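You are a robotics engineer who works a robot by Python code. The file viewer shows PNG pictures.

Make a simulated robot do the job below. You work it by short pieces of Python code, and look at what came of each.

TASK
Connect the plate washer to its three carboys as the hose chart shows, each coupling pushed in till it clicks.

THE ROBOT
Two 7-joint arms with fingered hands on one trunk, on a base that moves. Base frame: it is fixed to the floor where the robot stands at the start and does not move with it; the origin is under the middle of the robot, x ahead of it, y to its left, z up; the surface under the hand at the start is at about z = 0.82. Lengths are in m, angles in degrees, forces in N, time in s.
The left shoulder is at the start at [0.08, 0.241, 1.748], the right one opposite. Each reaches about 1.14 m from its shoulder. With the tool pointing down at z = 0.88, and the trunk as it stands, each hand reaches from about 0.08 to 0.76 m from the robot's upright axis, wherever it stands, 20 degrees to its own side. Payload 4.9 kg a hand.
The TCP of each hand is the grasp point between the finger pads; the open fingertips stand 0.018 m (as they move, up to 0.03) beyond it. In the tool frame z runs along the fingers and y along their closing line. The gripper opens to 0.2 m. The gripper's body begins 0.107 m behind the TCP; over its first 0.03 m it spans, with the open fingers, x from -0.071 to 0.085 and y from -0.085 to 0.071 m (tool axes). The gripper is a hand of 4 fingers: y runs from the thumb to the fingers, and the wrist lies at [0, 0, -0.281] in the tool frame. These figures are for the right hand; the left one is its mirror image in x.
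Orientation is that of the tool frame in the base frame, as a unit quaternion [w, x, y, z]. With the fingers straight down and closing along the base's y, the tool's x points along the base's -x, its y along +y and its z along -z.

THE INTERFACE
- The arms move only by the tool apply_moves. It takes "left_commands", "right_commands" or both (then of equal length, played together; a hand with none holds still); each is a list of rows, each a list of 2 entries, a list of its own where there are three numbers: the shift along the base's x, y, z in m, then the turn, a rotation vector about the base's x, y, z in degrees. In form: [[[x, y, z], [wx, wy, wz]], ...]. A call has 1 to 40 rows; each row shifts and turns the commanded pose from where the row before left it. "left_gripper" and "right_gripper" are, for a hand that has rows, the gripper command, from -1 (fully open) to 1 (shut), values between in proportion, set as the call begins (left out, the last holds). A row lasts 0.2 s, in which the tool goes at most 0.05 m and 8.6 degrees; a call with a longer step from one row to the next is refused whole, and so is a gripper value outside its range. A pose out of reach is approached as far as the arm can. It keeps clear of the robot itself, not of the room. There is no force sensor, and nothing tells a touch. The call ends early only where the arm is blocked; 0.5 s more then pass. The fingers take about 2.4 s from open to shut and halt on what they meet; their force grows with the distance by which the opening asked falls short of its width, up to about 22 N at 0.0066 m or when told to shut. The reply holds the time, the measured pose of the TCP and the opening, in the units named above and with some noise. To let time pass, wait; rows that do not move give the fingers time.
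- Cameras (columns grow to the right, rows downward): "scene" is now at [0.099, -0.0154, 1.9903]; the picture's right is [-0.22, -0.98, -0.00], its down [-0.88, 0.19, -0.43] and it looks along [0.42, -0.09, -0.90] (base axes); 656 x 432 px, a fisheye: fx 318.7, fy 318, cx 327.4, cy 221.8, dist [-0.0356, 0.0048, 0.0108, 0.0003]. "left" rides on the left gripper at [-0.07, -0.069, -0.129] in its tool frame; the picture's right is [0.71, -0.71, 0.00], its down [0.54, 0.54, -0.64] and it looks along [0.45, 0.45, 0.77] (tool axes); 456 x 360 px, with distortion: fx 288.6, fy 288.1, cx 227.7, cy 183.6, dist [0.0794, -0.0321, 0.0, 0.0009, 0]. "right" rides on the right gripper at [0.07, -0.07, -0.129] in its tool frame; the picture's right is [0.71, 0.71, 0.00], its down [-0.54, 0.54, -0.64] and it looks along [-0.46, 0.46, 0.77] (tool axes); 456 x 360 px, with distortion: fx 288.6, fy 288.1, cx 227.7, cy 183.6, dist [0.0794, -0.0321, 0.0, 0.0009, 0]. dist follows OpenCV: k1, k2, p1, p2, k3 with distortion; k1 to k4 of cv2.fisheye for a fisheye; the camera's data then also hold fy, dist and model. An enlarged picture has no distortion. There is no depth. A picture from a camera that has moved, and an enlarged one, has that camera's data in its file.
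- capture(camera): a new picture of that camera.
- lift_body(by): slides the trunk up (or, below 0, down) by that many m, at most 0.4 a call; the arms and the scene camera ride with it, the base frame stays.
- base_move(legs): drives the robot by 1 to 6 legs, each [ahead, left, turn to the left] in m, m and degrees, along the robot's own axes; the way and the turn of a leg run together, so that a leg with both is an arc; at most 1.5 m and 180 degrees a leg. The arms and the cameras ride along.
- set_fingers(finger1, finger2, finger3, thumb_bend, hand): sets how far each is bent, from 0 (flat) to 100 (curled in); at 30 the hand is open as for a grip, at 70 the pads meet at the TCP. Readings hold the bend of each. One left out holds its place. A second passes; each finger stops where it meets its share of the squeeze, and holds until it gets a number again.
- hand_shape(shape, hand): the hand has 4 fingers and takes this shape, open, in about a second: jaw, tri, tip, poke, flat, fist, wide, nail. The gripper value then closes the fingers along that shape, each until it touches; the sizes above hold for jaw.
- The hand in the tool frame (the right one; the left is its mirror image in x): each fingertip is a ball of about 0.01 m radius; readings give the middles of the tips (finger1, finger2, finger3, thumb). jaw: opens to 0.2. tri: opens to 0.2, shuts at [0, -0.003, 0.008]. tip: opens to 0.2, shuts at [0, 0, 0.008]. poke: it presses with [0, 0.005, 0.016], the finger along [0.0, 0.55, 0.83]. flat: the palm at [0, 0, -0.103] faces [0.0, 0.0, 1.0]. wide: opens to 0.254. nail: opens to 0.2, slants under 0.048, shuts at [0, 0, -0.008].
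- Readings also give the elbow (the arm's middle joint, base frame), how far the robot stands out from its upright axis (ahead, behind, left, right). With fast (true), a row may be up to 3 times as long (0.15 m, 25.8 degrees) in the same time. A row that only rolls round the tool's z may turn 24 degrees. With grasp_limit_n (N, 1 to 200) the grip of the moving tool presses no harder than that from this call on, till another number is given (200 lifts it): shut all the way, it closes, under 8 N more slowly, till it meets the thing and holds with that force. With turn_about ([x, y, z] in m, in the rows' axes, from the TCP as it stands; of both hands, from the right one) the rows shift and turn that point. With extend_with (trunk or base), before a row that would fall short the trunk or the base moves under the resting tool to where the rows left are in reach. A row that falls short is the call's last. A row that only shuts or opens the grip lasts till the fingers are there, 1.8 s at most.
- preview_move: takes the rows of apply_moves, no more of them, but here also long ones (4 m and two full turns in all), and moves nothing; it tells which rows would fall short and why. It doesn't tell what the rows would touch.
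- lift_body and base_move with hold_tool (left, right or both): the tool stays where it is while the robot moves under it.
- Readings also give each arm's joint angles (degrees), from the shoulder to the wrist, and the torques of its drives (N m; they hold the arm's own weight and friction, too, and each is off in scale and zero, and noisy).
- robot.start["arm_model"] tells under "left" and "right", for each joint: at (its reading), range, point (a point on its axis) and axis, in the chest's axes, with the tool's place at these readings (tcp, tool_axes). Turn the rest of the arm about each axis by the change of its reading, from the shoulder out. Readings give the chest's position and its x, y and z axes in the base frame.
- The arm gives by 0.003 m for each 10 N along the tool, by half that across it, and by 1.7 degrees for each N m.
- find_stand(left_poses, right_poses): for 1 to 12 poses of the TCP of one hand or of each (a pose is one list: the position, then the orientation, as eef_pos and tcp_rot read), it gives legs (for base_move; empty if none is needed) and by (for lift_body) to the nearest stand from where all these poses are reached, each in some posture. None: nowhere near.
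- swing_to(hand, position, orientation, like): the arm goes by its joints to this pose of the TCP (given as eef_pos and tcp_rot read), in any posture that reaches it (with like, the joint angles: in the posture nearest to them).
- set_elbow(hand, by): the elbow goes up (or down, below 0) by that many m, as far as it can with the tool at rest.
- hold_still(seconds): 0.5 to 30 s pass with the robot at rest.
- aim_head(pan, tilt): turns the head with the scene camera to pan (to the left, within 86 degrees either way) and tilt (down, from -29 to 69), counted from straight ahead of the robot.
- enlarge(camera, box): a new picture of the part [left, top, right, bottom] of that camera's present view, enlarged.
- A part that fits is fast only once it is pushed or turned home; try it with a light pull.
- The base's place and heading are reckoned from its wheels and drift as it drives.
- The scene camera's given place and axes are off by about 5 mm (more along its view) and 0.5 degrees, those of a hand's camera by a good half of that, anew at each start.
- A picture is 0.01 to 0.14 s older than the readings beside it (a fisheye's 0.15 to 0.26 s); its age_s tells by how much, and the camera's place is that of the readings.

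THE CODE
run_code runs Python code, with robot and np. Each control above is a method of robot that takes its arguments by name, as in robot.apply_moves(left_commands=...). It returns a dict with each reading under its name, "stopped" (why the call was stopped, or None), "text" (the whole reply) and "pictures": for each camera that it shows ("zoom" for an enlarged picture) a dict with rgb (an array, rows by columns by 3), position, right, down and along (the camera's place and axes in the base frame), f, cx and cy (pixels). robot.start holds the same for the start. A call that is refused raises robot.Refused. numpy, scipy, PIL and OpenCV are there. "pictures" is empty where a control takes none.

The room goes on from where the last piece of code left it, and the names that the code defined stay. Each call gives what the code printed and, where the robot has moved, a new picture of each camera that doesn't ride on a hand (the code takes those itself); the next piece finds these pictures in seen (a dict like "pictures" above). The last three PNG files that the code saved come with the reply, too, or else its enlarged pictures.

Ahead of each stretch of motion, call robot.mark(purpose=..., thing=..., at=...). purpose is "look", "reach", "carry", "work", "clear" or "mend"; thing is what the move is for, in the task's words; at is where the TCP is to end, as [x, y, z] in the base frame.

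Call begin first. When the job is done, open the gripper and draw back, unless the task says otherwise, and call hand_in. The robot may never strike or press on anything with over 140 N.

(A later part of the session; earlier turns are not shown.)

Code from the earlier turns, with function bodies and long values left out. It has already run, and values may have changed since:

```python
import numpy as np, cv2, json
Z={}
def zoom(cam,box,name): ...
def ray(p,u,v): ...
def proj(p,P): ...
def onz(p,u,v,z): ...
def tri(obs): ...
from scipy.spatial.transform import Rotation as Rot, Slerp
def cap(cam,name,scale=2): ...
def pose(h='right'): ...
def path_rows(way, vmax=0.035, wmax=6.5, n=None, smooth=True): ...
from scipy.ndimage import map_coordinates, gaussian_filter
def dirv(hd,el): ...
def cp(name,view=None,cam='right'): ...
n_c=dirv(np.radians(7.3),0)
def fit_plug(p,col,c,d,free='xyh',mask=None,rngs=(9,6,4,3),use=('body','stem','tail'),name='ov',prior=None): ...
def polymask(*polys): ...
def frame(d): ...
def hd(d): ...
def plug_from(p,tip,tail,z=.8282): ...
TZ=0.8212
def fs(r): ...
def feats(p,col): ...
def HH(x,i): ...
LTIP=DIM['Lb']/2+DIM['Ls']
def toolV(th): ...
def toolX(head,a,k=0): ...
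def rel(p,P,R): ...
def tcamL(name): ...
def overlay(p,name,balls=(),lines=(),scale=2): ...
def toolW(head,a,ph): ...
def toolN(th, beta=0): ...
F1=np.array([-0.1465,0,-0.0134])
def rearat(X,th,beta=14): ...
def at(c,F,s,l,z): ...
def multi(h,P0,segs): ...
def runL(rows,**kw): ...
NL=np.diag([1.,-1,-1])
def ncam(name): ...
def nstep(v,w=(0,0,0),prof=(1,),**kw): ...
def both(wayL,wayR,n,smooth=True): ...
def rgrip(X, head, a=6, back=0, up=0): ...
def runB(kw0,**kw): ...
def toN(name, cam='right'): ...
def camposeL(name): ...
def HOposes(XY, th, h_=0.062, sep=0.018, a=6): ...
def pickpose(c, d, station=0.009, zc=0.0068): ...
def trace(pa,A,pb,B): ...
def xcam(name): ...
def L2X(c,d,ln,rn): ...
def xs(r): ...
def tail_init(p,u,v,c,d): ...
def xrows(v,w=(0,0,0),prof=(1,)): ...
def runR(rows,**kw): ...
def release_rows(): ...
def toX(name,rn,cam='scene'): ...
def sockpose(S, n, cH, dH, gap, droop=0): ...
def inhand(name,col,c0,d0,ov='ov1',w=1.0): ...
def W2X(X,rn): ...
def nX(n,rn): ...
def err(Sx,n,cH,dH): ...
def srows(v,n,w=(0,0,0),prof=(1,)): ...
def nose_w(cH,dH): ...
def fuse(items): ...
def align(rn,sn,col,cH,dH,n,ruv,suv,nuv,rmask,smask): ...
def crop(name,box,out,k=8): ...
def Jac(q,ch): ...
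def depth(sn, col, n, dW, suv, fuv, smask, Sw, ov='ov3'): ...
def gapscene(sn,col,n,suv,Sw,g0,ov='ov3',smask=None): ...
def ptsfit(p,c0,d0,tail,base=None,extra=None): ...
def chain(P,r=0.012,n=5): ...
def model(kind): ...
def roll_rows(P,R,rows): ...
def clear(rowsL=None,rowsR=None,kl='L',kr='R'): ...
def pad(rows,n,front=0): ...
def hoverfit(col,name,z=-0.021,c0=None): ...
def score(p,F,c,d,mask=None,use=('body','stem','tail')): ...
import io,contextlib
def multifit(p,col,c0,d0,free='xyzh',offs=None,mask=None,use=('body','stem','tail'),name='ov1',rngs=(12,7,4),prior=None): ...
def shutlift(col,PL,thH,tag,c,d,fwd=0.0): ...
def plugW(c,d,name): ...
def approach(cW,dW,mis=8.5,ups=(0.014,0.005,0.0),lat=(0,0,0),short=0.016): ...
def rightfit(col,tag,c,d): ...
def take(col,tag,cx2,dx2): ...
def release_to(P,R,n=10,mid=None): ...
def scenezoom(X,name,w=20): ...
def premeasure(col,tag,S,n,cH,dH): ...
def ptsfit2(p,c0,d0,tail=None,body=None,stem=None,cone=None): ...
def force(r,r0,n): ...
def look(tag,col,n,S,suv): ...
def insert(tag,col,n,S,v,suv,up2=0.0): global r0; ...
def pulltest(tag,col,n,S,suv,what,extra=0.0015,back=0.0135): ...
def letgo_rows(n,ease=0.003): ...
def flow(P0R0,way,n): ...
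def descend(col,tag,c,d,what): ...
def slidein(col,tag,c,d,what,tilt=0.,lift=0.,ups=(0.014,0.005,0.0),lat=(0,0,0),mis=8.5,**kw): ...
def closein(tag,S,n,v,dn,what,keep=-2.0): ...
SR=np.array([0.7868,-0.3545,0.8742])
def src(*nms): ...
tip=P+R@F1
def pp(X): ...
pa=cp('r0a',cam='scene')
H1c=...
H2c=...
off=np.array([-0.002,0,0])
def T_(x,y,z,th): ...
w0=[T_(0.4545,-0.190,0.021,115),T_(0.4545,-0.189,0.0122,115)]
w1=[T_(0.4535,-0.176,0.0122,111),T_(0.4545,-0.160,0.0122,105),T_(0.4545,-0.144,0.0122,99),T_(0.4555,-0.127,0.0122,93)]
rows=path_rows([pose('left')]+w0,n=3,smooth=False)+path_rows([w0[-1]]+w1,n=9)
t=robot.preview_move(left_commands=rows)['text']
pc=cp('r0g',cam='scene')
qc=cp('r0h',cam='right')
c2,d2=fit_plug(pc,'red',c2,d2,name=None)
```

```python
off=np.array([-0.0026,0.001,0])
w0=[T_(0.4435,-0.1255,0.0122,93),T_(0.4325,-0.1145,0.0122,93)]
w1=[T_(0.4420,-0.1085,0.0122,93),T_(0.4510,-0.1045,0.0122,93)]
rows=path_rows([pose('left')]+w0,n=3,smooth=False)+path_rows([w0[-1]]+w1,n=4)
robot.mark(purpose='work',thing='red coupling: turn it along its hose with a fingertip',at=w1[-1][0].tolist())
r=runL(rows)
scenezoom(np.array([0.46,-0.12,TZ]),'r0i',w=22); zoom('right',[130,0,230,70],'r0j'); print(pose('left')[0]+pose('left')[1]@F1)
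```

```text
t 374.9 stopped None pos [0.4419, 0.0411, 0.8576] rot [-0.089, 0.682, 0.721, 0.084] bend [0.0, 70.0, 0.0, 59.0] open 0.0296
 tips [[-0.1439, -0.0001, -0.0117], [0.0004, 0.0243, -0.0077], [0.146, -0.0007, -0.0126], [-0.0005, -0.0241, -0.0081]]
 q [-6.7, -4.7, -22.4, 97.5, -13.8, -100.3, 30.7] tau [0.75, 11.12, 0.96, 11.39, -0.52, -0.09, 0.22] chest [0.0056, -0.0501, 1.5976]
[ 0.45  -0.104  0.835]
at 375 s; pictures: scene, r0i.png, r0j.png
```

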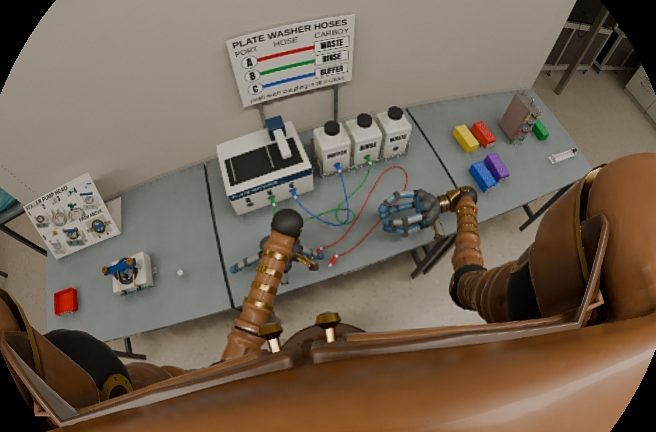

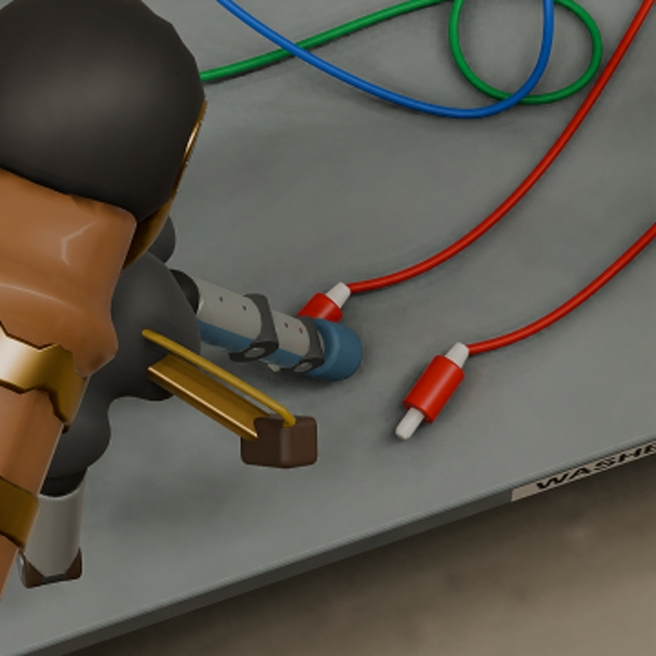

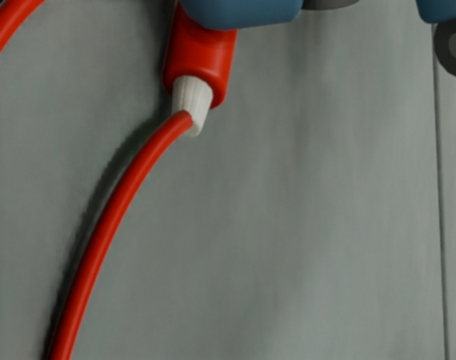

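```python
pc=cp('r0i',cam='scene'); qc=cp('r0j',cam='right')
print(tri([(pc,345,287),(qc,188,121)]))
tl=onz(pc,345,287,.8285); d1=dirv(np.radians(128),0); c1=tl+d1*0.0232
fing=polymask([(190,270),(300,310),(335,316),(365,345),(360,380),(310,385),(190,340)])
c1,d1=fit_plug(pc,'red',c1,d1,name='ov',use=('body','tail'),mask=fing)
c1b,d1b=multifit(qc,'red',c1,d1,free='xyh',name='ov2',use=('body','tail'),mask=polymask([(175,0),(190,30),(300,25),(300,0)]))
print('ball',onz(pc,331,350,TZ+0.0145),'nose px',proj(pc,c1+d1*LTIP))
```

```text
(array([ 0.4803, -0.1163,  0.8272]), [0.0002, 0.0002])
fit [ 0.4657 -0.0977  0.8285] head 128.0 el 0.0 med 0.24 n 29
fit [ 0.4654 -0.1035  0.8285] head 128.1 el 0.0 med 0.22 n 55
ball [ 0.45   -0.104   0.8357] nose px [271.4225 368.5338]
at 375 s; pictures: ov.png, ov2.png
```

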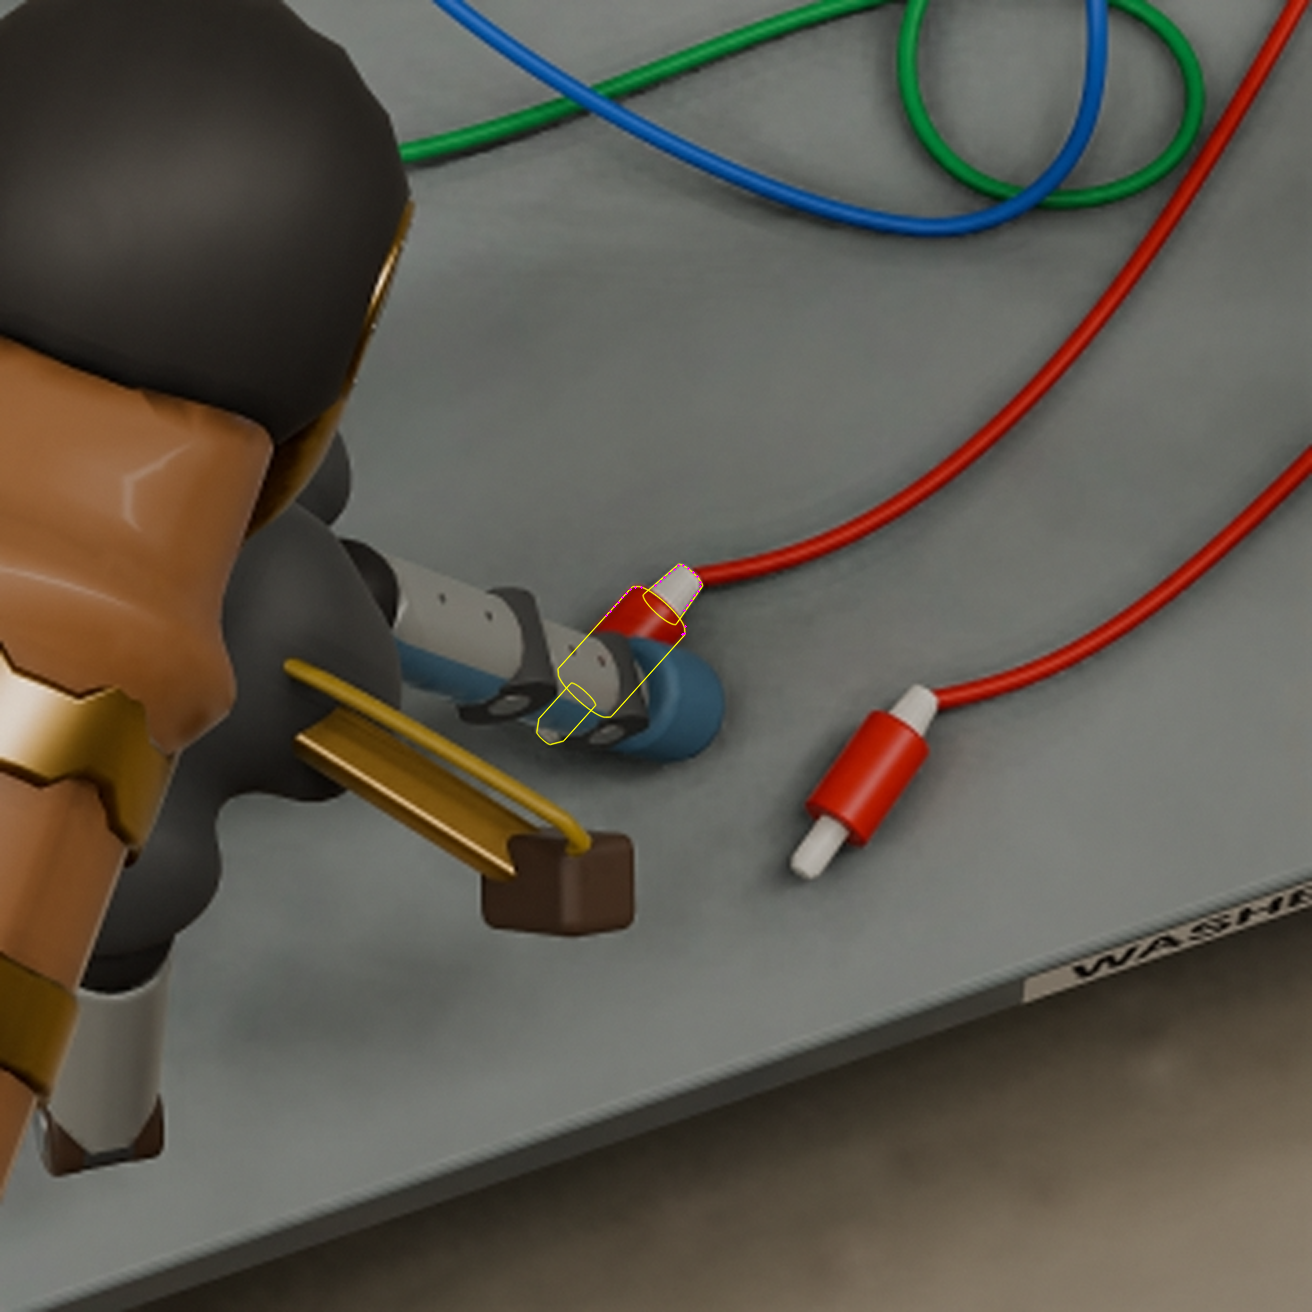

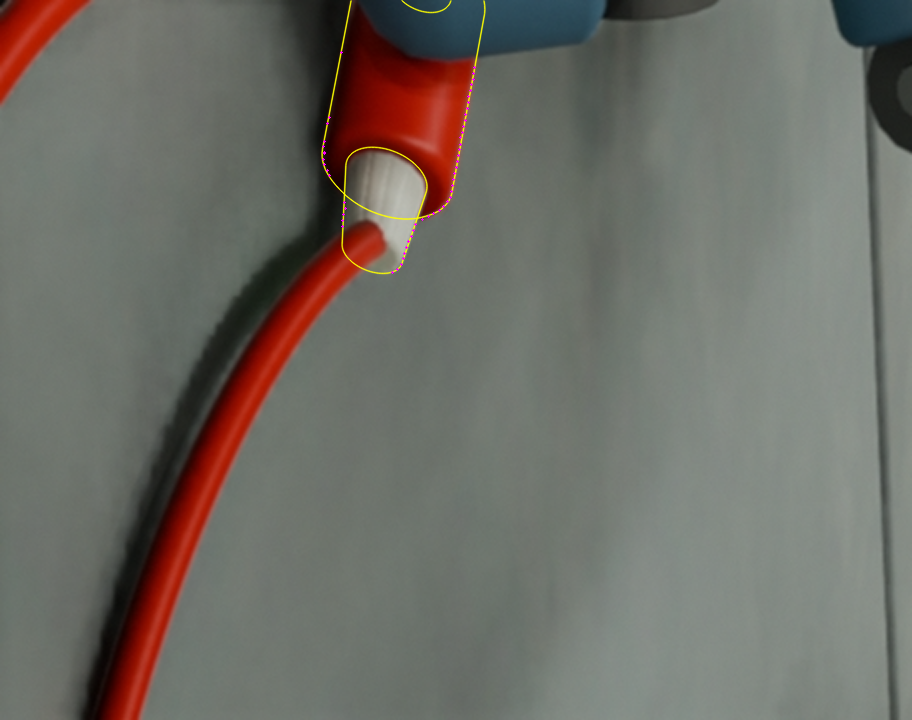

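```python
off=np.array([-0.0005,0.0,0])
w0=[T_(0.4420,-0.0990,0.0118,93),T_(0.4362,-0.0893,0.0118,93)]
w1=[T_(0.4555,-0.0800,0.0118,93)]
rows=path_rows([pose('left')]+w0,n=2,smooth=False)+path_rows([w0[-1]]+w1,n=4)
ce=np.array([0.4705,-0.0945,0.8285]); the=108; Fe=frame(dirv(np.radians(the),0))
hv=(at(ce,Fe,0.0092,0,0.028),toolN(the))
rows2=path_rows([w1[-1],T_(0.452,-0.083,0.035,94),(np.array([0.46,-0.03,TZ+0.043]),toolN(102,5)),hv],n=10)
thH=91; PL,Xg=HOposes((0.472,-0.104),thH,h_=0.069)
SB_R=rgrip(Xg-dirv(np.radians(thH),0)*0.18,thH,a=11,up=0.04)
rowsL=rows+rows2; rowsR=pad(path_rows([pose(),SB_R],n=6),len(rowsL),5)
o=clear(rowsL,rowsR,'L','R'); t=robot.preview_move(left_commands=rowsL,right_commands=rowsR)['text']; print(t[:60])
if t.startswith('every'):
    robot.mark(purpose='reach',thing='first red coupling (turn it by the nose, then over it)',at=hv[0].tolist())
    r=runB(dict(left_commands=rowsL,right_commands=rowsR),right_gripper=0.42)
    cap('left','r1u'); zoom('left',[175,105,275,195],'r1v')
    c,d=multifit(ncam('r1v'),'red',[-0.0092,0,-0.021],dirv(0,0),free='xyzhe',prior=lambda c,d:np.array([d[2]*5]))
```

```text
min clearance hands 0.068  L-washer 0.141  R-washer 0.249  L-bench -0.000  R-bench 0.056 at rows [16  6 11  1 11]
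every row is in reach
left fingertips at the last pose, as n
t 378.6 stopped None pos [0.4663, -0.0841, 0.8483] rot [0.001, 0.589, 0.808, 0.0] bend [0.0, 70.0, 0.0, 59.0] open 0.0296
 tips [[-0.1439, -0.0001, -0.0117], [0.0004, 0.0243, -0.0077], [0.146, -0.0007, -0.0126], [-0.0005, -0.0241, -0.0081]]
 q [-10.4, 2.3, -26.6, 90.6, 0.9, -92.3, 54.7] tau [0.04, 15.69, 1.58, 11.02, 0.14, 0.29, 0.27] chest [0.0057, -0.0503, 1.5976]
t 378.6 stopped None pos [0.4753, -0.309, 0.9313] rot [-0.248, 0.287, 0.717, 0.585] bend [58.0, 59.0, 59.0, 58.0] open 0.0575
 tips [[0.0392, -0.0001, 0.0075], [0.0001, 0.0376, 0.0074], [-0.0379, 0.0006, 0.0077], [-0.0006, -0.0388, 0.0077]]
 q [63.2, 11.9, -36.0, 60.1, -105.8, 114.5, 106.3] tau [-0.64, 16.97, 0.7, 10.32, 1.72, 0.98, 0.16] chest [0.0057, -0.0503, 1.5976]
fit [-0.0106 -0.0057 -0.0197] head 12.5 el -0.9 med 0.24 n 243
at 379 s; pictures: scene, r1u.png, r1v.png, ov1.png
```

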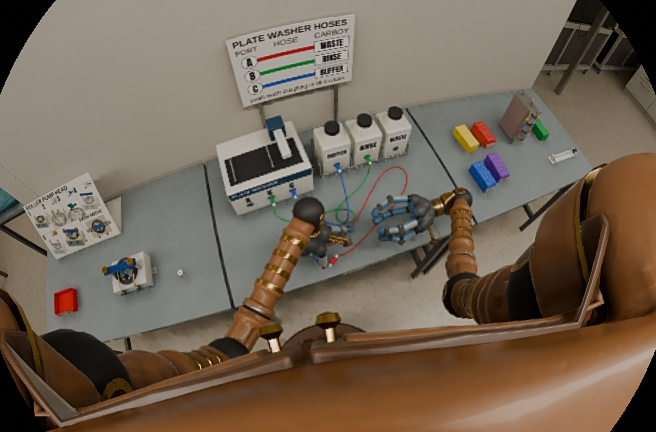

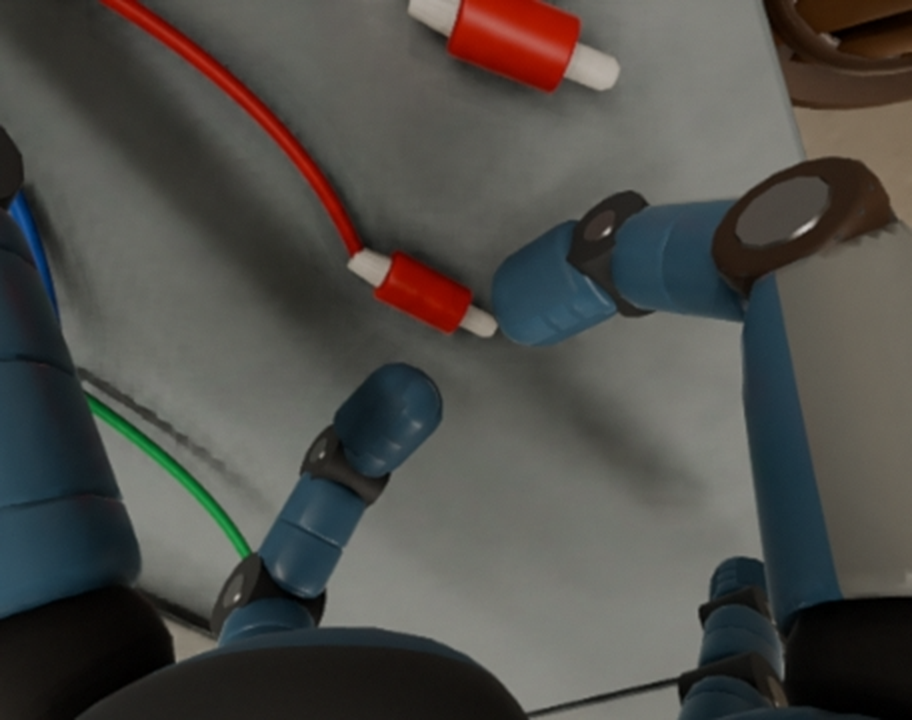

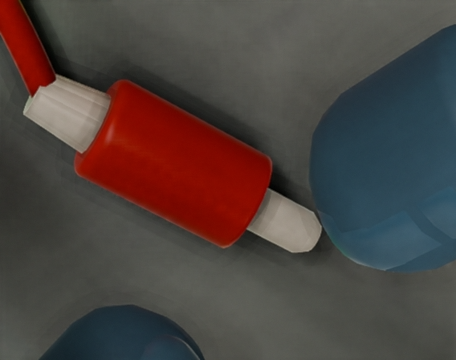

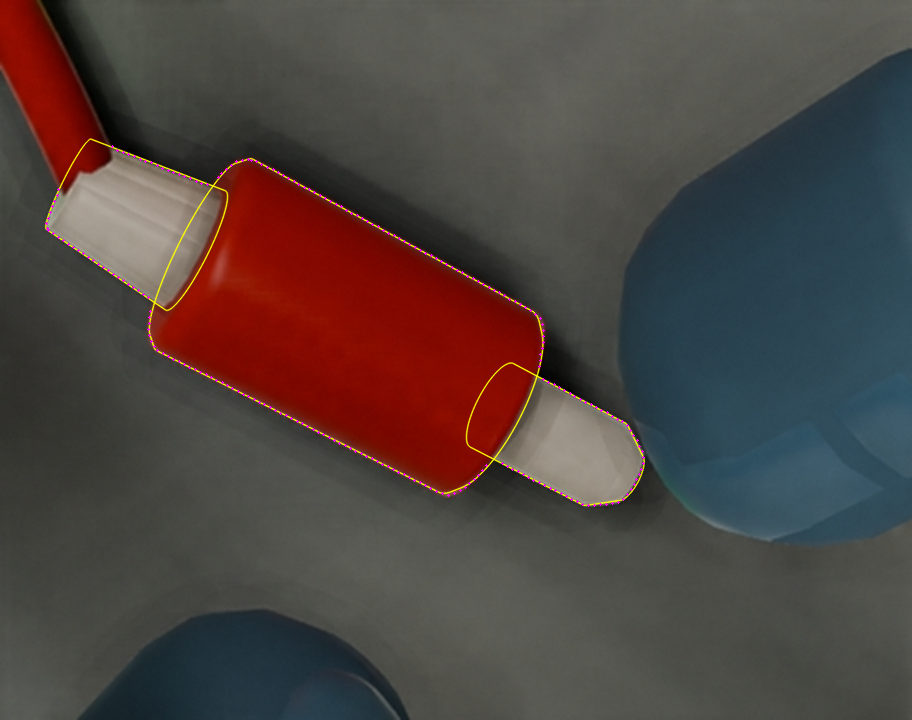

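```python
c,d,e=descend('red','r1',c,d,'first red coupling (for WASTE)')
```

```text
step [ 0.004  -0.0004 -0.0266]
t 380.5 stopped None pos [0.4696, -0.0849, 0.8202] rot [0.001, 0.498, 0.867, 0.0] bend [0.0, 70.0, 0.0, 59.0] open 0.0296
 tips [[-0.1439, -0.0001, -0.0117], [0.0004, 0.0243, -0.0077], [0.146, -0.0007, -0.0126], [-0.0005, -0.0241, -0.0081]]
 q [-11.0, 3.1, -26.1, 86.0, 1.4, -88.5, 67.3] tau [1.62, 15.1, 1.96, 11.03, -0.06, 0.3, 0.17] chest [0.0055, -0.0489, 1.5985]
fit [-0.0094 -0.0002  0.0073] head 0.0 el -0.5 med 0.24 n 182
pinch error [-0.0002 -0.0002  0.0004]
at 381 s; pictures: scene, r1w.png, ov1.png
```

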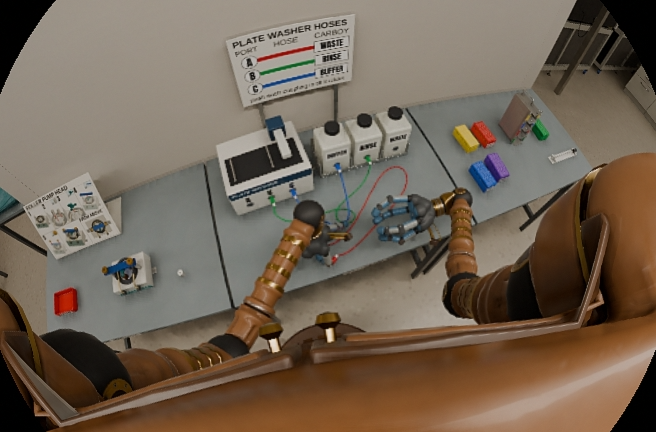

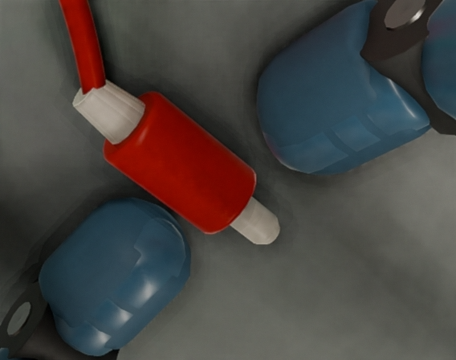

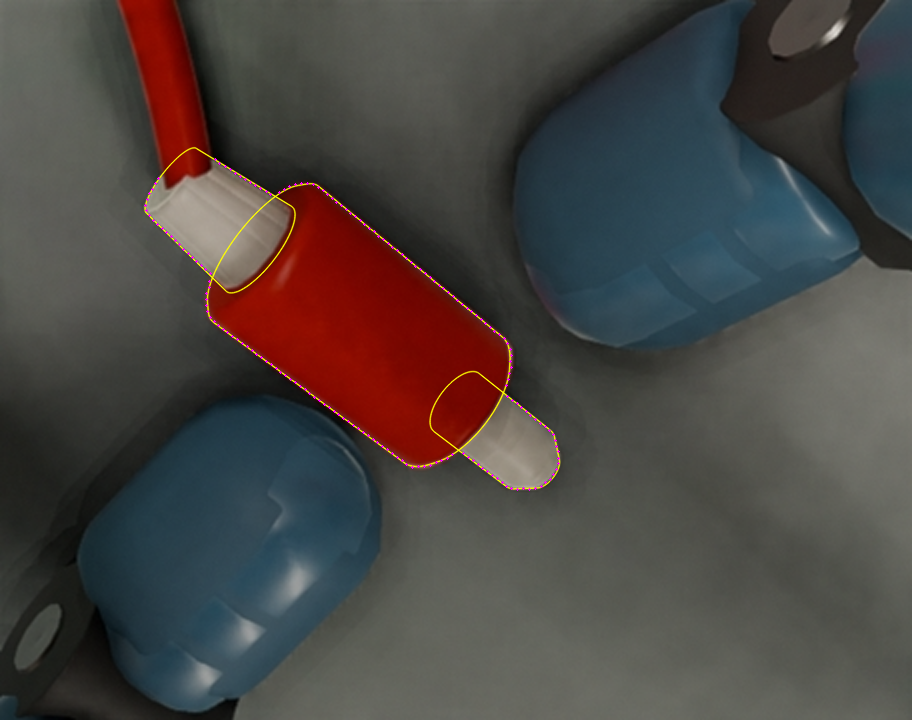

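```python
thH=91; PL,Xg=HOposes((0.494,-0.105),thH,h_=0.069)
robot.mark(purpose='carry',thing='first red coupling, lifted for the right hand',at=PL.tolist())
c,d=shutlift('red',PL,thH,'r1',c,d,e[0])
```

```text
t 382.4 stopped None pos [0.4714, -0.0849, 0.8237] rot [0.003, 0.498, 0.867, 0.0] bend [13.0, 73.0, 13.0, 62.0] open 0.0119
 tips [[-0.134, -0.0003, -0.0027], [0.0001, 0.0156, -0.0076], [0.1346, 0.0005, -0.0041], [0.0003, -0.0154, -0.0078]]
 q [-11.0, 3.1, -26.1, 86.3, 1.4, -88.6, 67.4] tau [1.06, 13.35, 1.89, 8.8, -0.01, 0.1, 0.23] chest [0.0036, -0.0495, 1.5976]
fit [-0.0093  0.0007  0.0072] head 0.8 el -0.4 med 0.25 n 159
tip distance 0.031
t 385.1 stopped None pos [0.4941, -0.1058, 0.8799] rot [-0.001, 0.699, 0.715, 0.001] bend [25.0, 73.0, 26.0, 62.0] open 0.0119
 tips [[-0.1171, 0.0004, 0.006], [0.0001, 0.0156, -0.0076], [0.1148, 0.0003, 0.0056], [0.0003, -0.0154, -0.0078]]
 q [-11.2, 7.2, -28.0, 89.8, 3.2, -96.1, 40.7] tau [0.86, 18.66, 2.79, 12.07, 0.08, 0.1, 0.21] chest [0.0054, -0.0499, 1.5984]
fit [-0.0091  0.0003  0.0065] head 1.5 el 1.6 med 0.25 n 151
at 385 s; pictures: scene, r1l.png, r1r.png, r1b.png
```

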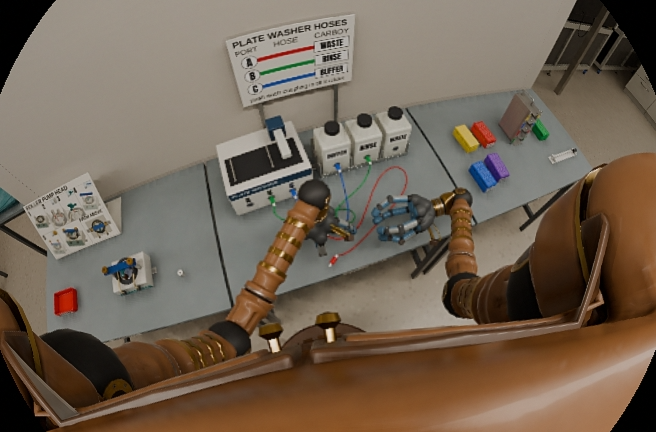

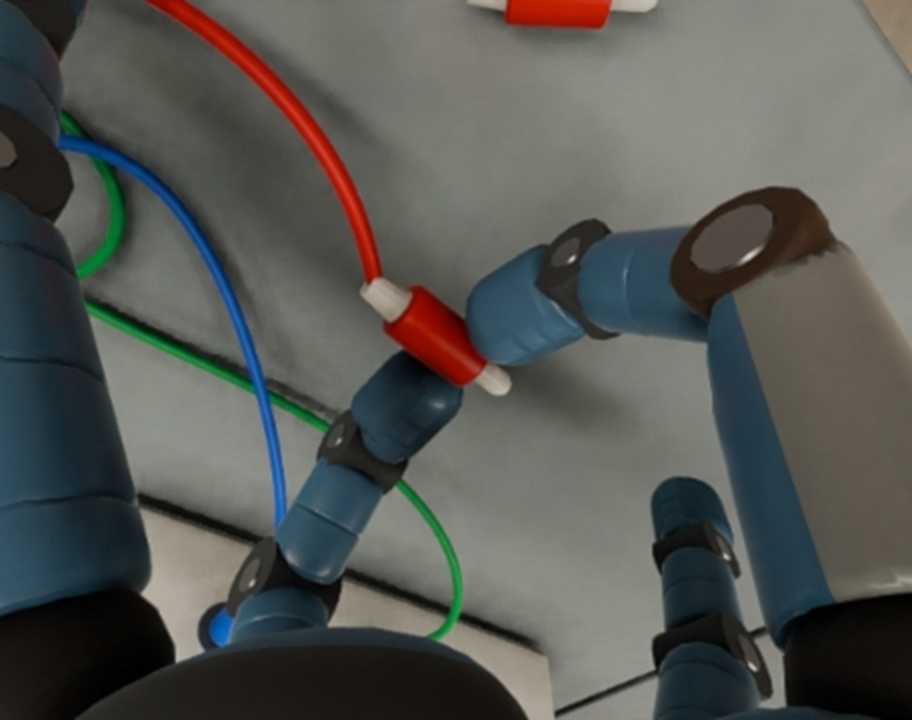

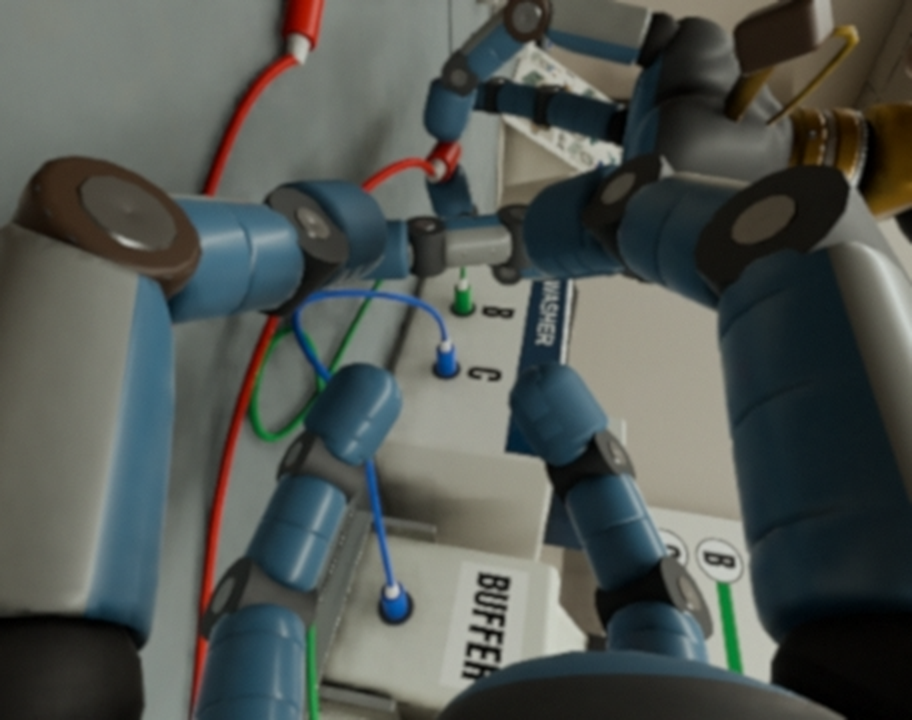

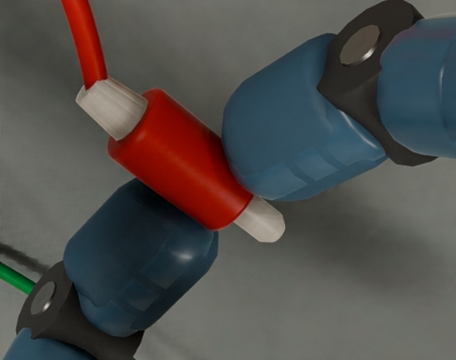

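```python
poseL_cam=camposeL('r1l')
pa=ncam('r1l'); pb_=toN('r1r')
A=np.array([(374,280),(368,245),(352,200),(320,145),(270,85),(215,35),(160,2)])/2
B=np.array([(432,166),(415,162),(395,166),(370,182),(335,215),(300,270),(270,325),(245,395),(220,490),(205,600)])/2
for X,e_ in trace(pa,A,pb_,B): print(np.round(X,4),e_)
scenezoom(np.array([0.52,-0.2,TZ]),'r1s',w=45)
cW,dW=plugW(c,d,'r1b'); print(cW,hd(dW),np.degrees(np.arcsin(dW[2])))
```

```text
[-0.0138 -0.03   -0.051 ] 0.0001
[-0.0373  0.0044 -0.0004] 0.0001
[-0.0452  0.0053 -0.0123] 0.0002
[-0.0595  0.0117 -0.008 ] 0.0009
[-0.0742  0.0168 -0.0033] 0.0002
[-0.0875  0.0139 -0.0112] 0.0
[-0.0994  0.0085 -0.0181] 0.0002
[ 0.4921 -0.1149  0.8869] 92.7224907209318 1.7415106392678283
at 385 s; pictures: r1s.png
```

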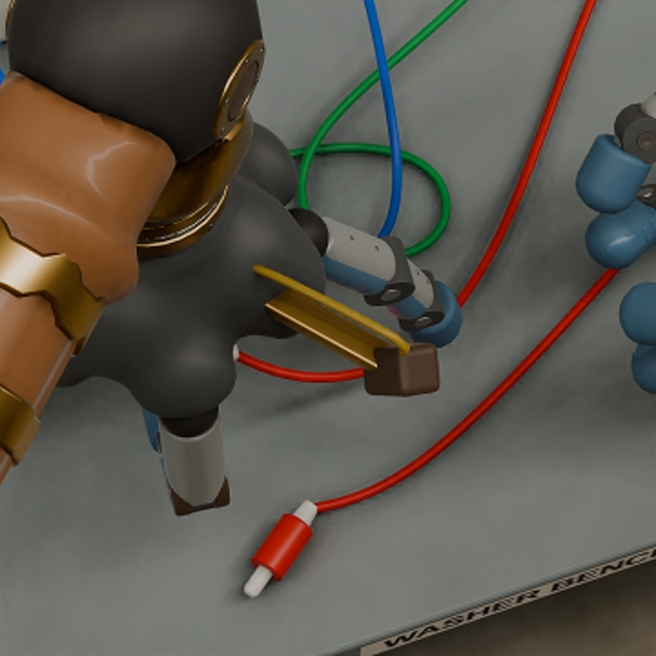

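```python
ps=toN('r1s',cam='scene')
print('tail in scene',proj(ps,c-d*0.0232),'in right',proj(pb_,c-d*0.0232)*2,'in left',proj(pa,c-d*0.0232)*2)
Bs=np.array([(238,355),(255,362),(280,371),(310,376),(340,376),(362,373),(400,360),(435,335),(465,300),(500,240)])
for X,e_ in trace(pa,A,ps,Bs): print(np.round(X,4),e_, 'right px',np.round(proj(pb_,X)*2))
print()
for X,e_ in trace(ps,Bs,pb_,B): print(np.round(X,4),e_, 'left px',np.round(proj(pa,X)*2))
```

```text
tail in scene [234.3006 357.9851] in right [435.2006 169.4487] in left [368.4567 282.683 ]
[-0.0396  0.0147  0.0303] 0.0 right px [479. 149.]
[-0.0479  0.0248  0.0405] 0.0 right px [498. 135.]
[-0.0612  0.0449  0.0758] 0.0 right px [579. 101.]
[-0.0659  0.0439  0.07  ] 0.0005 right px [563. 106.]
[-0.0719  0.05    0.0832] 0.0007 right px [598.  96.]
[-0.097  -0.018  -0.0905] 0.0009 right px [215. 238.]
[-0.106  -0.0053 -0.0515] 0.0 right px [278. 231.]

[-0.0388 -0.0223 -0.0451] 0.0001 left px [327. 228.]
[-0.0446 -0.0137 -0.0365] 0.0 left px [324. 210.]
[-0.05    0.0091  0.0037] 0.0 left px [335. 205.]
[-0.0618  0.0143  0.0038] 0.0 left px [305. 150.]
[-0.0737  0.0188  0.0077] 0.0 left px [263.  96.]
[-0.0823  0.0217  0.0134] 0.0001 left px [222.  54.]
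[-0.1052  0.0055 -0.0225] 0.0001 left px [136. -13.]
[-0.1241 -0.0046 -0.0283] 0.0001 left px [ 39. -55.]
[-0.1433 -0.0215 -0.0374] 0.0003 left px [-57. -69.]
[-0.1695 -0.0521 -0.0483] 0.0004 left px [-184.  -56.]
at 385 s; pictures: none, as the robot has not moved
```

```python
def hosewidth(name,col,pts,cam=ncam):
    q=cam(name); I=np.asarray(Z[name]['rgb']).astype(float); k={'red':0,'green':1,'blue':2}[col]; Fm=I[...,k]-0.5*(I.sum(2)-I[...,k]); Fm=Fm/(I.sum(2)+20)
    out=[]
    pts=np.array(pts,float)
    for i in range(len(pts)):
        t=pts[min(i+1,len(pts)-1)]-pts[max(i-1,0)]; t/=np.linalg.norm(t); nn=np.array([-t[1],t[0]]); s=np.arange(-40,40,0.1)
        pr=np.mean([map_coordinates(Fm,[(pts[i]+t*a+np.outer(s,nn))[:,1],(pts[i]+t*a+np.outer(s,nn))[:,0]],order=1,mode='nearest') for a in(-2,0,2)],0)
        th=0.5*(np.percentile(pr,97)+np.median(np.r_[pr[:60],pr[-60:]])); idx=np.where(pr>th)[0]; a_,b_=pts[i]+s[idx[0]]*nn,pts[i]+s[idx[-1]]*nn
        o,m=ray(q,*(a_+b_)/2); _,m2=ray(q,*((a_+b_)/2+t*5)); N=np.cross(m,m2); N/=np.linalg.norm(N)
        w=abs((ray(q,*a_)[1]-ray(q,*b_)[1])@N); out.append((o,m,w))
    return out
zoom('left',[60,0,230,150],'r1x'); q=ncam('r1x'); print(Z['r1x']['rgb'].shape)
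pts=[proj(q,ray(pa,*a)[0]+ray(pa,*a)[1]*0.15) for a in np.array([(372,265),(368,245),(361,222),(352,200),(338,172),(320,145),(297,114),(270,85),(243,59),(215,35),(190,18)])/2]
W_=hosewidth('r1x','red',pts); o=W_[0][0]; dt=np.linalg.norm(c-d*0.0232-o); print('tail dist',dt,'dia if first there',W_[0][2]*dt)
for dia in (W_[0][2]*dt,):
    for o,m,w in W_: print(np.round(o+m*dia/w,4),round(w,5))
```

```text
(360, 456, 3)
tail dist 0.1458725384095608 dia if first there 0.004164683546685419
[-0.0343  0.0028  0.0036] 0.02855
[-0.0387  0.0064  0.0042] 0.02919
[-0.0436  0.0099  0.0045] 0.02976
[-0.0483  0.0125  0.0043] 0.03014
[-0.0541  0.0147  0.0027] 0.03019
[-0.06    0.0158 -0.0001] 0.02986
[-0.067   0.0167 -0.0023] 0.02957
[-0.0742  0.0166 -0.0051] 0.02902
[-0.0809  0.0155 -0.0086] 0.02825
[-0.0877  0.0134 -0.0128] 0.02727
[-0.0933  0.0115 -0.0158] 0.02654
at 385 s; pictures: r1x.png
```

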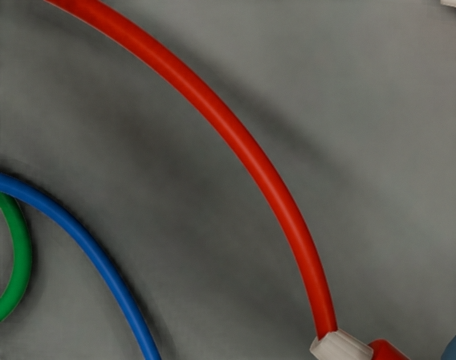

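```python
HN=np.array([[-0.0343,0.0028,0.0036],[-0.0436,0.0099,0.0045],[-0.0541,0.0147,0.0027],[-0.067,0.0167,-0.0023],[-0.0809,0.0155,-0.0086],[-0.0933,0.0115,-0.0158],[-0.1052,0.0055,-0.0225],[-0.1241,-0.0046,-0.0293],[-0.1433,-0.0215,-0.0384],[-0.1695,-0.0521,-0.0493],[-0.21,-0.095,-0.056]])
def hosecheck(tag,c,d,HN,tilt=0,lift=0,ups=(0.02,0.002,0),lat=(0,0,0),mis=8.5):
    cW,dW=plugW(c,d,tag+'b'); Pl,Rl=camposeL(tag+'b'); W=Rl@NL; H=Pl+HN@W.T; H[:,2]+=lift*np.linspace(1,0,len(H))
    t=np.linspace(0,len(H)-1,80); H=np.stack([np.interp(t,np.arange(len(H)),H[:,k]) for k in range(3)],1)
    ax=frame(dirv(np.radians(hd(dW)),0))[:,1]; Rt=Rot.from_rotvec(ax*np.radians(tilt)); cW=Pl+Rt.apply(cW-Pl)+[0,0,lift]; dW=Rt.apply(dW)
    with contextlib.redirect_stdout(io.StringIO()): way,fin=approach(cW,dW,mis=mis,ups=ups,lat=lat,short=0.019)
    rowsR=path_rows([pose('right')]+way,vmax=0.008,wmax=4)+path_rows([way[-1],fin],n=3); M,rr=model('R'); o=[]
    for P_,R_ in roll_rows(*pose(),rowsR):
        Y=P_+M@R_.T; D=np.linalg.norm(Y[:,None]-H[None],axis=2)-rr[:,None]-0.002; o.append(D.min())
    print(ups,lat,'hose clearance',np.round(np.array(o)[8:]*1000).astype(int))
    clear(pad([[[0,0,lift/3],(ax*tilt/3).tolist()]]*3,len(rowsR)),rowsR,'Lg')
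for ups,lat in [((0.02,0.002,0),(0,0.003,0.002)),((0.02,0.014,0.003),(0,0.003,0.002)),((0.02,0.006,0.002),(0.0,0.004,0.002))]:
    hosecheck('r1',c,d,HN,lift=0.006,ups=ups,lat=lat)
```

```text
(0.02, 0.002, 0) (0, 0.003, 0.002) hose clearance [31 27 24 21 17 14  9  5  2  1  2  4  6  9 12 13 14 15 13 12]
min clearance hands 0.002  L-washer 0.121  R-washer 0.153  L-bench 0.041  R-bench 0.014 at rows [15  0 27  0 24]
(0.02, 0.014, 0.003) (0, 0.003, 0.002) hose clearance [31 28 25 23 21 16 12  8  4  1 -1 -1  1  5  9 12 14 16 14 12]
min clearance hands 0.002  L-washer 0.121  R-washer 0.153  L-bench 0.041  R-bench 0.014 at rows [15  0 27  0 27]
(0.02, 0.006, 0.002) (0.0, 0.004, 0.002) hose clearance [31 28 24 21 19 15 10  6  3  1  1  2  4  7 10 13 14 17 14 12]
min clearance hands 0.001  L-washer 0.121  R-washer 0.153  L-bench 0.041  R-bench 0.014 at rows [15  0 27  0 27]
at 385 s; pictures: none, as the robot has not moved
```

```python
res=slidein('red','r1',c,d,'first red coupling (take it from the left hand)',lift=0.006,ups=(0.02,0.0,0.0),lat=(0,0.002,0.002),right_gripper=0.42)
```

```text
heading 92.7 pitch 6.8
min clearance hands 0.002  L-washer 0.121  R-washer 0.160  L-bench 0.041  R-bench 0.014 at rows [ 8  0 13  0 11]
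every row is in reach
left fingertips at the last pose, as now bent (base frame): [[0.495, -0.223, 0.881], [0.509, -0.10
t 388.0 stopped None pos [0.4941, -0.107, 0.8866] rot [-0.001, 0.702, 0.712, 0.0] bend [25.0, 73.0, 26.0, 62.0] open 0.0119
 tips [[-0.1171, 0.0004, 0.006], [0.0001, 0.0156, -0.0076], [0.1148, 0.0003, 0.0056], [0.0003, -0.0154, -0.0078]]
 q [-11.2, 7.4, -28.0, 90.5, 3.3, -97.1, 40.3] tau [0.83, 18.47, 2.43, 11.39, 0.02, 0.25, 0.14] chest [0.0052, -0.0493, 1.5987]
t 388.0 stopped None pos [0.4923, -0.1506, 0.8941] rot [-0.268, 0.271, 0.696, 0.608] bend [58.0, 59.0, 59.0, 58.0] open 0.0575
 tips [[0.0392, -0.0001, 0.0075], [0.0001, 0.0376, 0.0074], [-0.0379, 0.0006, 0.0077], [-0.0006, -0.0388, 0.0077]]
 q [48.2, 9.2, -39.1, 54.1, -96.8, 100.0, 104.2] tau [0.41, 13.83, 1.02, 10.4, 1.83, 1.09, 0.18] chest [0.0052, -0.0493, 1.5987]
via poses [ 0.0267 -0.0025  0.0068] -0.316076589619607 8.568835332275972
fit [ 0.0225 -0.0037  0.0034] head -0.3 el 8.8 med 0.26 n 181
at 388 s; pictures: scene, r1d.png, r1e.png, ov1.png
```

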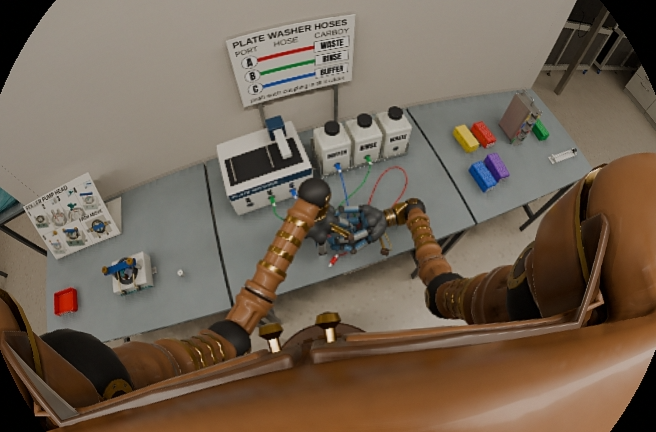

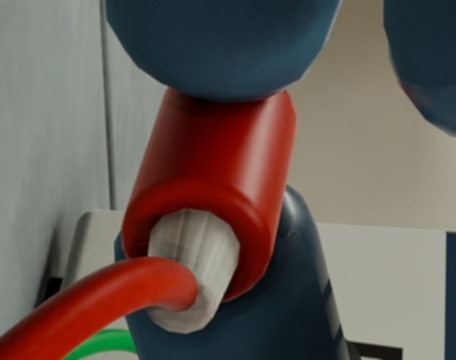

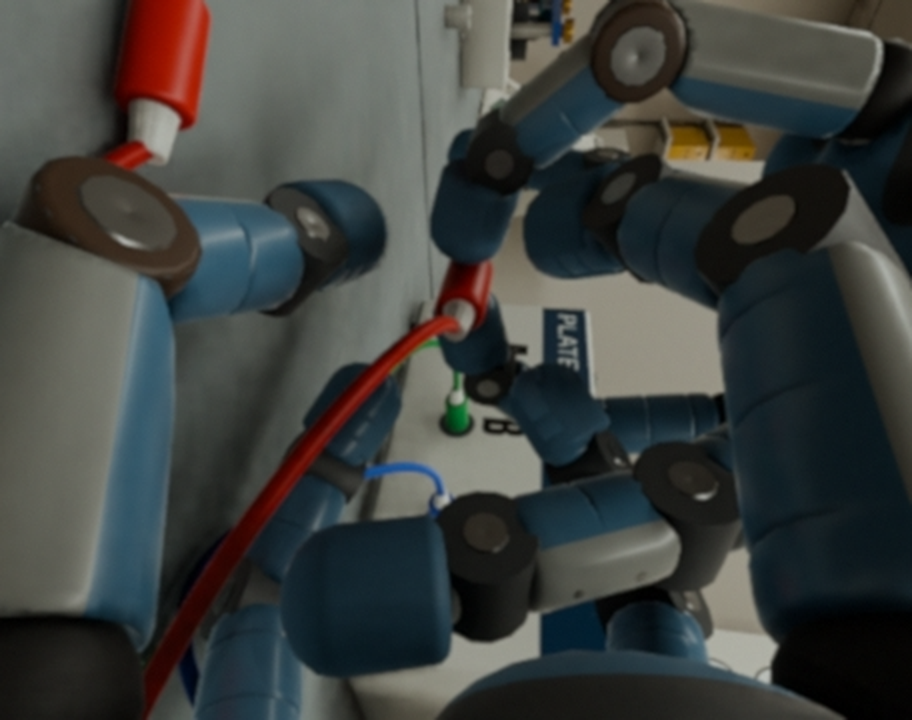

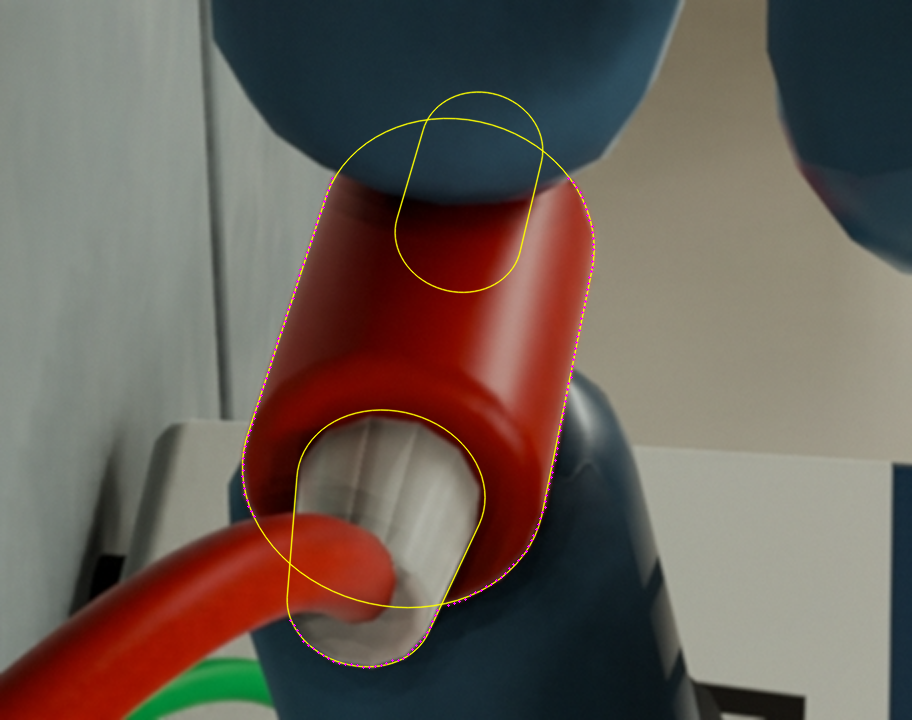

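```python
cx1,dx1=take('red','r1',*res)
```

```text
step [ 0.0141 -0.0036  0.0021]
t 389.3 [58.0, 59.0, 59.0, 58.0] tips [[-0.0005, 0.0278, 0.0276], [-0.0006, -0.0265, 0.0267], [-0.0003, -0.0272, -0.0264], [-0.0003, 0.027, -0.0279]] open 0.0575 TCP [0.4957, -0.1362, 0.8946] tau [-0.12, 14.53, 0.2, 10.12, 1.91, 1.03, 0.18] 
fit [ 0.0091 -0.0001  0.0014] head -0.2 el 8.7 med 0.25 n 189
grip point [ 0.0007 -0.0001  0.0002]
t 391.6 [68.0, 68.0, 68.0, 68.0] tips [[0.0001, 0.0103, 0.0097], [-0.0007, -0.0112, 0.0107], [-0.0001, -0.0118, -0.0112], [-0.0003, 0.0106, -0.0107]] open 0.012 TCP [0.4956, -0.1359, 0.8944] tau [-0.36, 14.65, 0.47, 10.64, 1.92, 1.11, 0.2] 
left tips [[-0.1171, 0.0004, 0.006], [0.0001, 0.0156, -0.0076], [0.1148, 0.0003, 0.0056], [0.0003, -0.0154, -0.0078]]
at 392 s; pictures: scene, r1f.png, r1g.png, r1h.png
```

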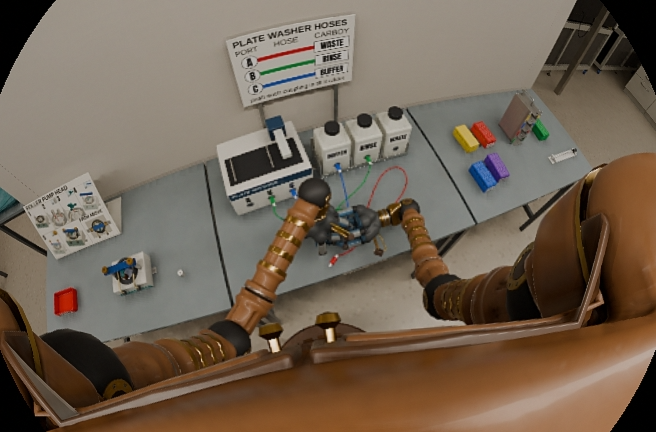

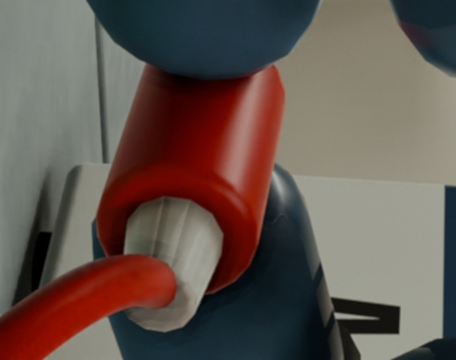

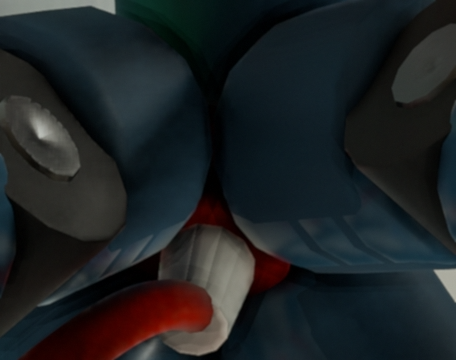

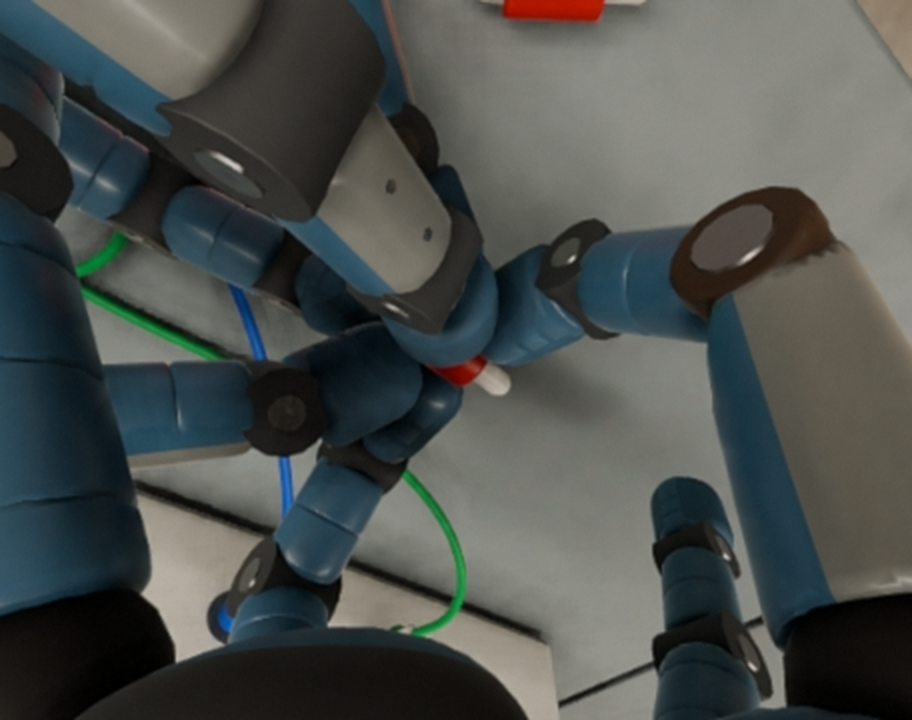

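```python
pc=cp('r0d',cam='scene')
a_=onz(pc,287,144,0.8742); b_=onz(pc,457,90,0.8742); print(a_,b_,onz(pc,114,192,0.8742),SR)
SW=b_+(SR-a_); print('SW',SW)
cH=np.array([0.0089,0.0002,0.0014]); dH=dirv(0,np.radians(8.6))
pre=sockpose(SW,n_c,cH,dH,0.03); pre=(pre[0]+[0,0,0.010],pre[1]); print(pre[0])
rowsL=release_to(np.array([0.43,0.07,0.965]),toolN(112),n=8)
wayR=[(np.array([0.503,-0.165,0.925]),toolX(84,8,3)),(np.array([0.545,-0.245,0.955]),toolX(62,9,3)),(np.array([0.605,-0.355,0.96]),toolX(36,10,3))]
rr1=path_rows([pose()]+wayR,n=13)
rr2=path_rows([wayR[-1],(np.array([0.675,-0.455,0.935]),toolX(16,10,3)),pre],n=10)
N_=9+len(rr1); rL=pad(rowsL,N_); rR=pad(rr1,N_,9)
o=clear(rL,rR,'L','Rg'); print(np.round(o[:,0],3))
print(robot.preview_move(left_commands=pad(rL,N_+len(rr2)),right_commands=rR+rr2)['text'][:300])
```

```text
[ 0.7874 -0.3555  0.8742] [ 0.8064 -0.4798  0.8742] [ 0.7741 -0.2341  0.8742] [ 0.7868 -0.3545  0.8742]
SW [ 0.8058 -0.4788  0.8742]
[ 0.7335 -0.4883  0.8853]
min clearance hands -0.025  L-washer 0.115  R-washer 0.162  L-bench 0.062  R-bench 0.025 at rows [0 6 0 0 0]
[-0.025 -0.025 -0.022 -0.016 -0.007  0.006  0.015  0.017  0.018  0.02
  0.019  0.025  0.044  0.076  0.107  0.132  0.153  0.175  0.197  0.22
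  0.24   0.254  0.257]
every row is in reach
left fingertips at the last pose, as now bent (base frame): [[0.473, -0.036, 0.959], [0.444, 0.078, 0.973], [0.386, 0.178, 0.959], [0.415, 0.066, 0.973]]
right fingertips at the last pose, as now bent (base frame): [[0.741, -0.476, 0.893], [0.743, -0.497, 0.894], [0.741, -0.498
at 392 s; pictures: scene
```

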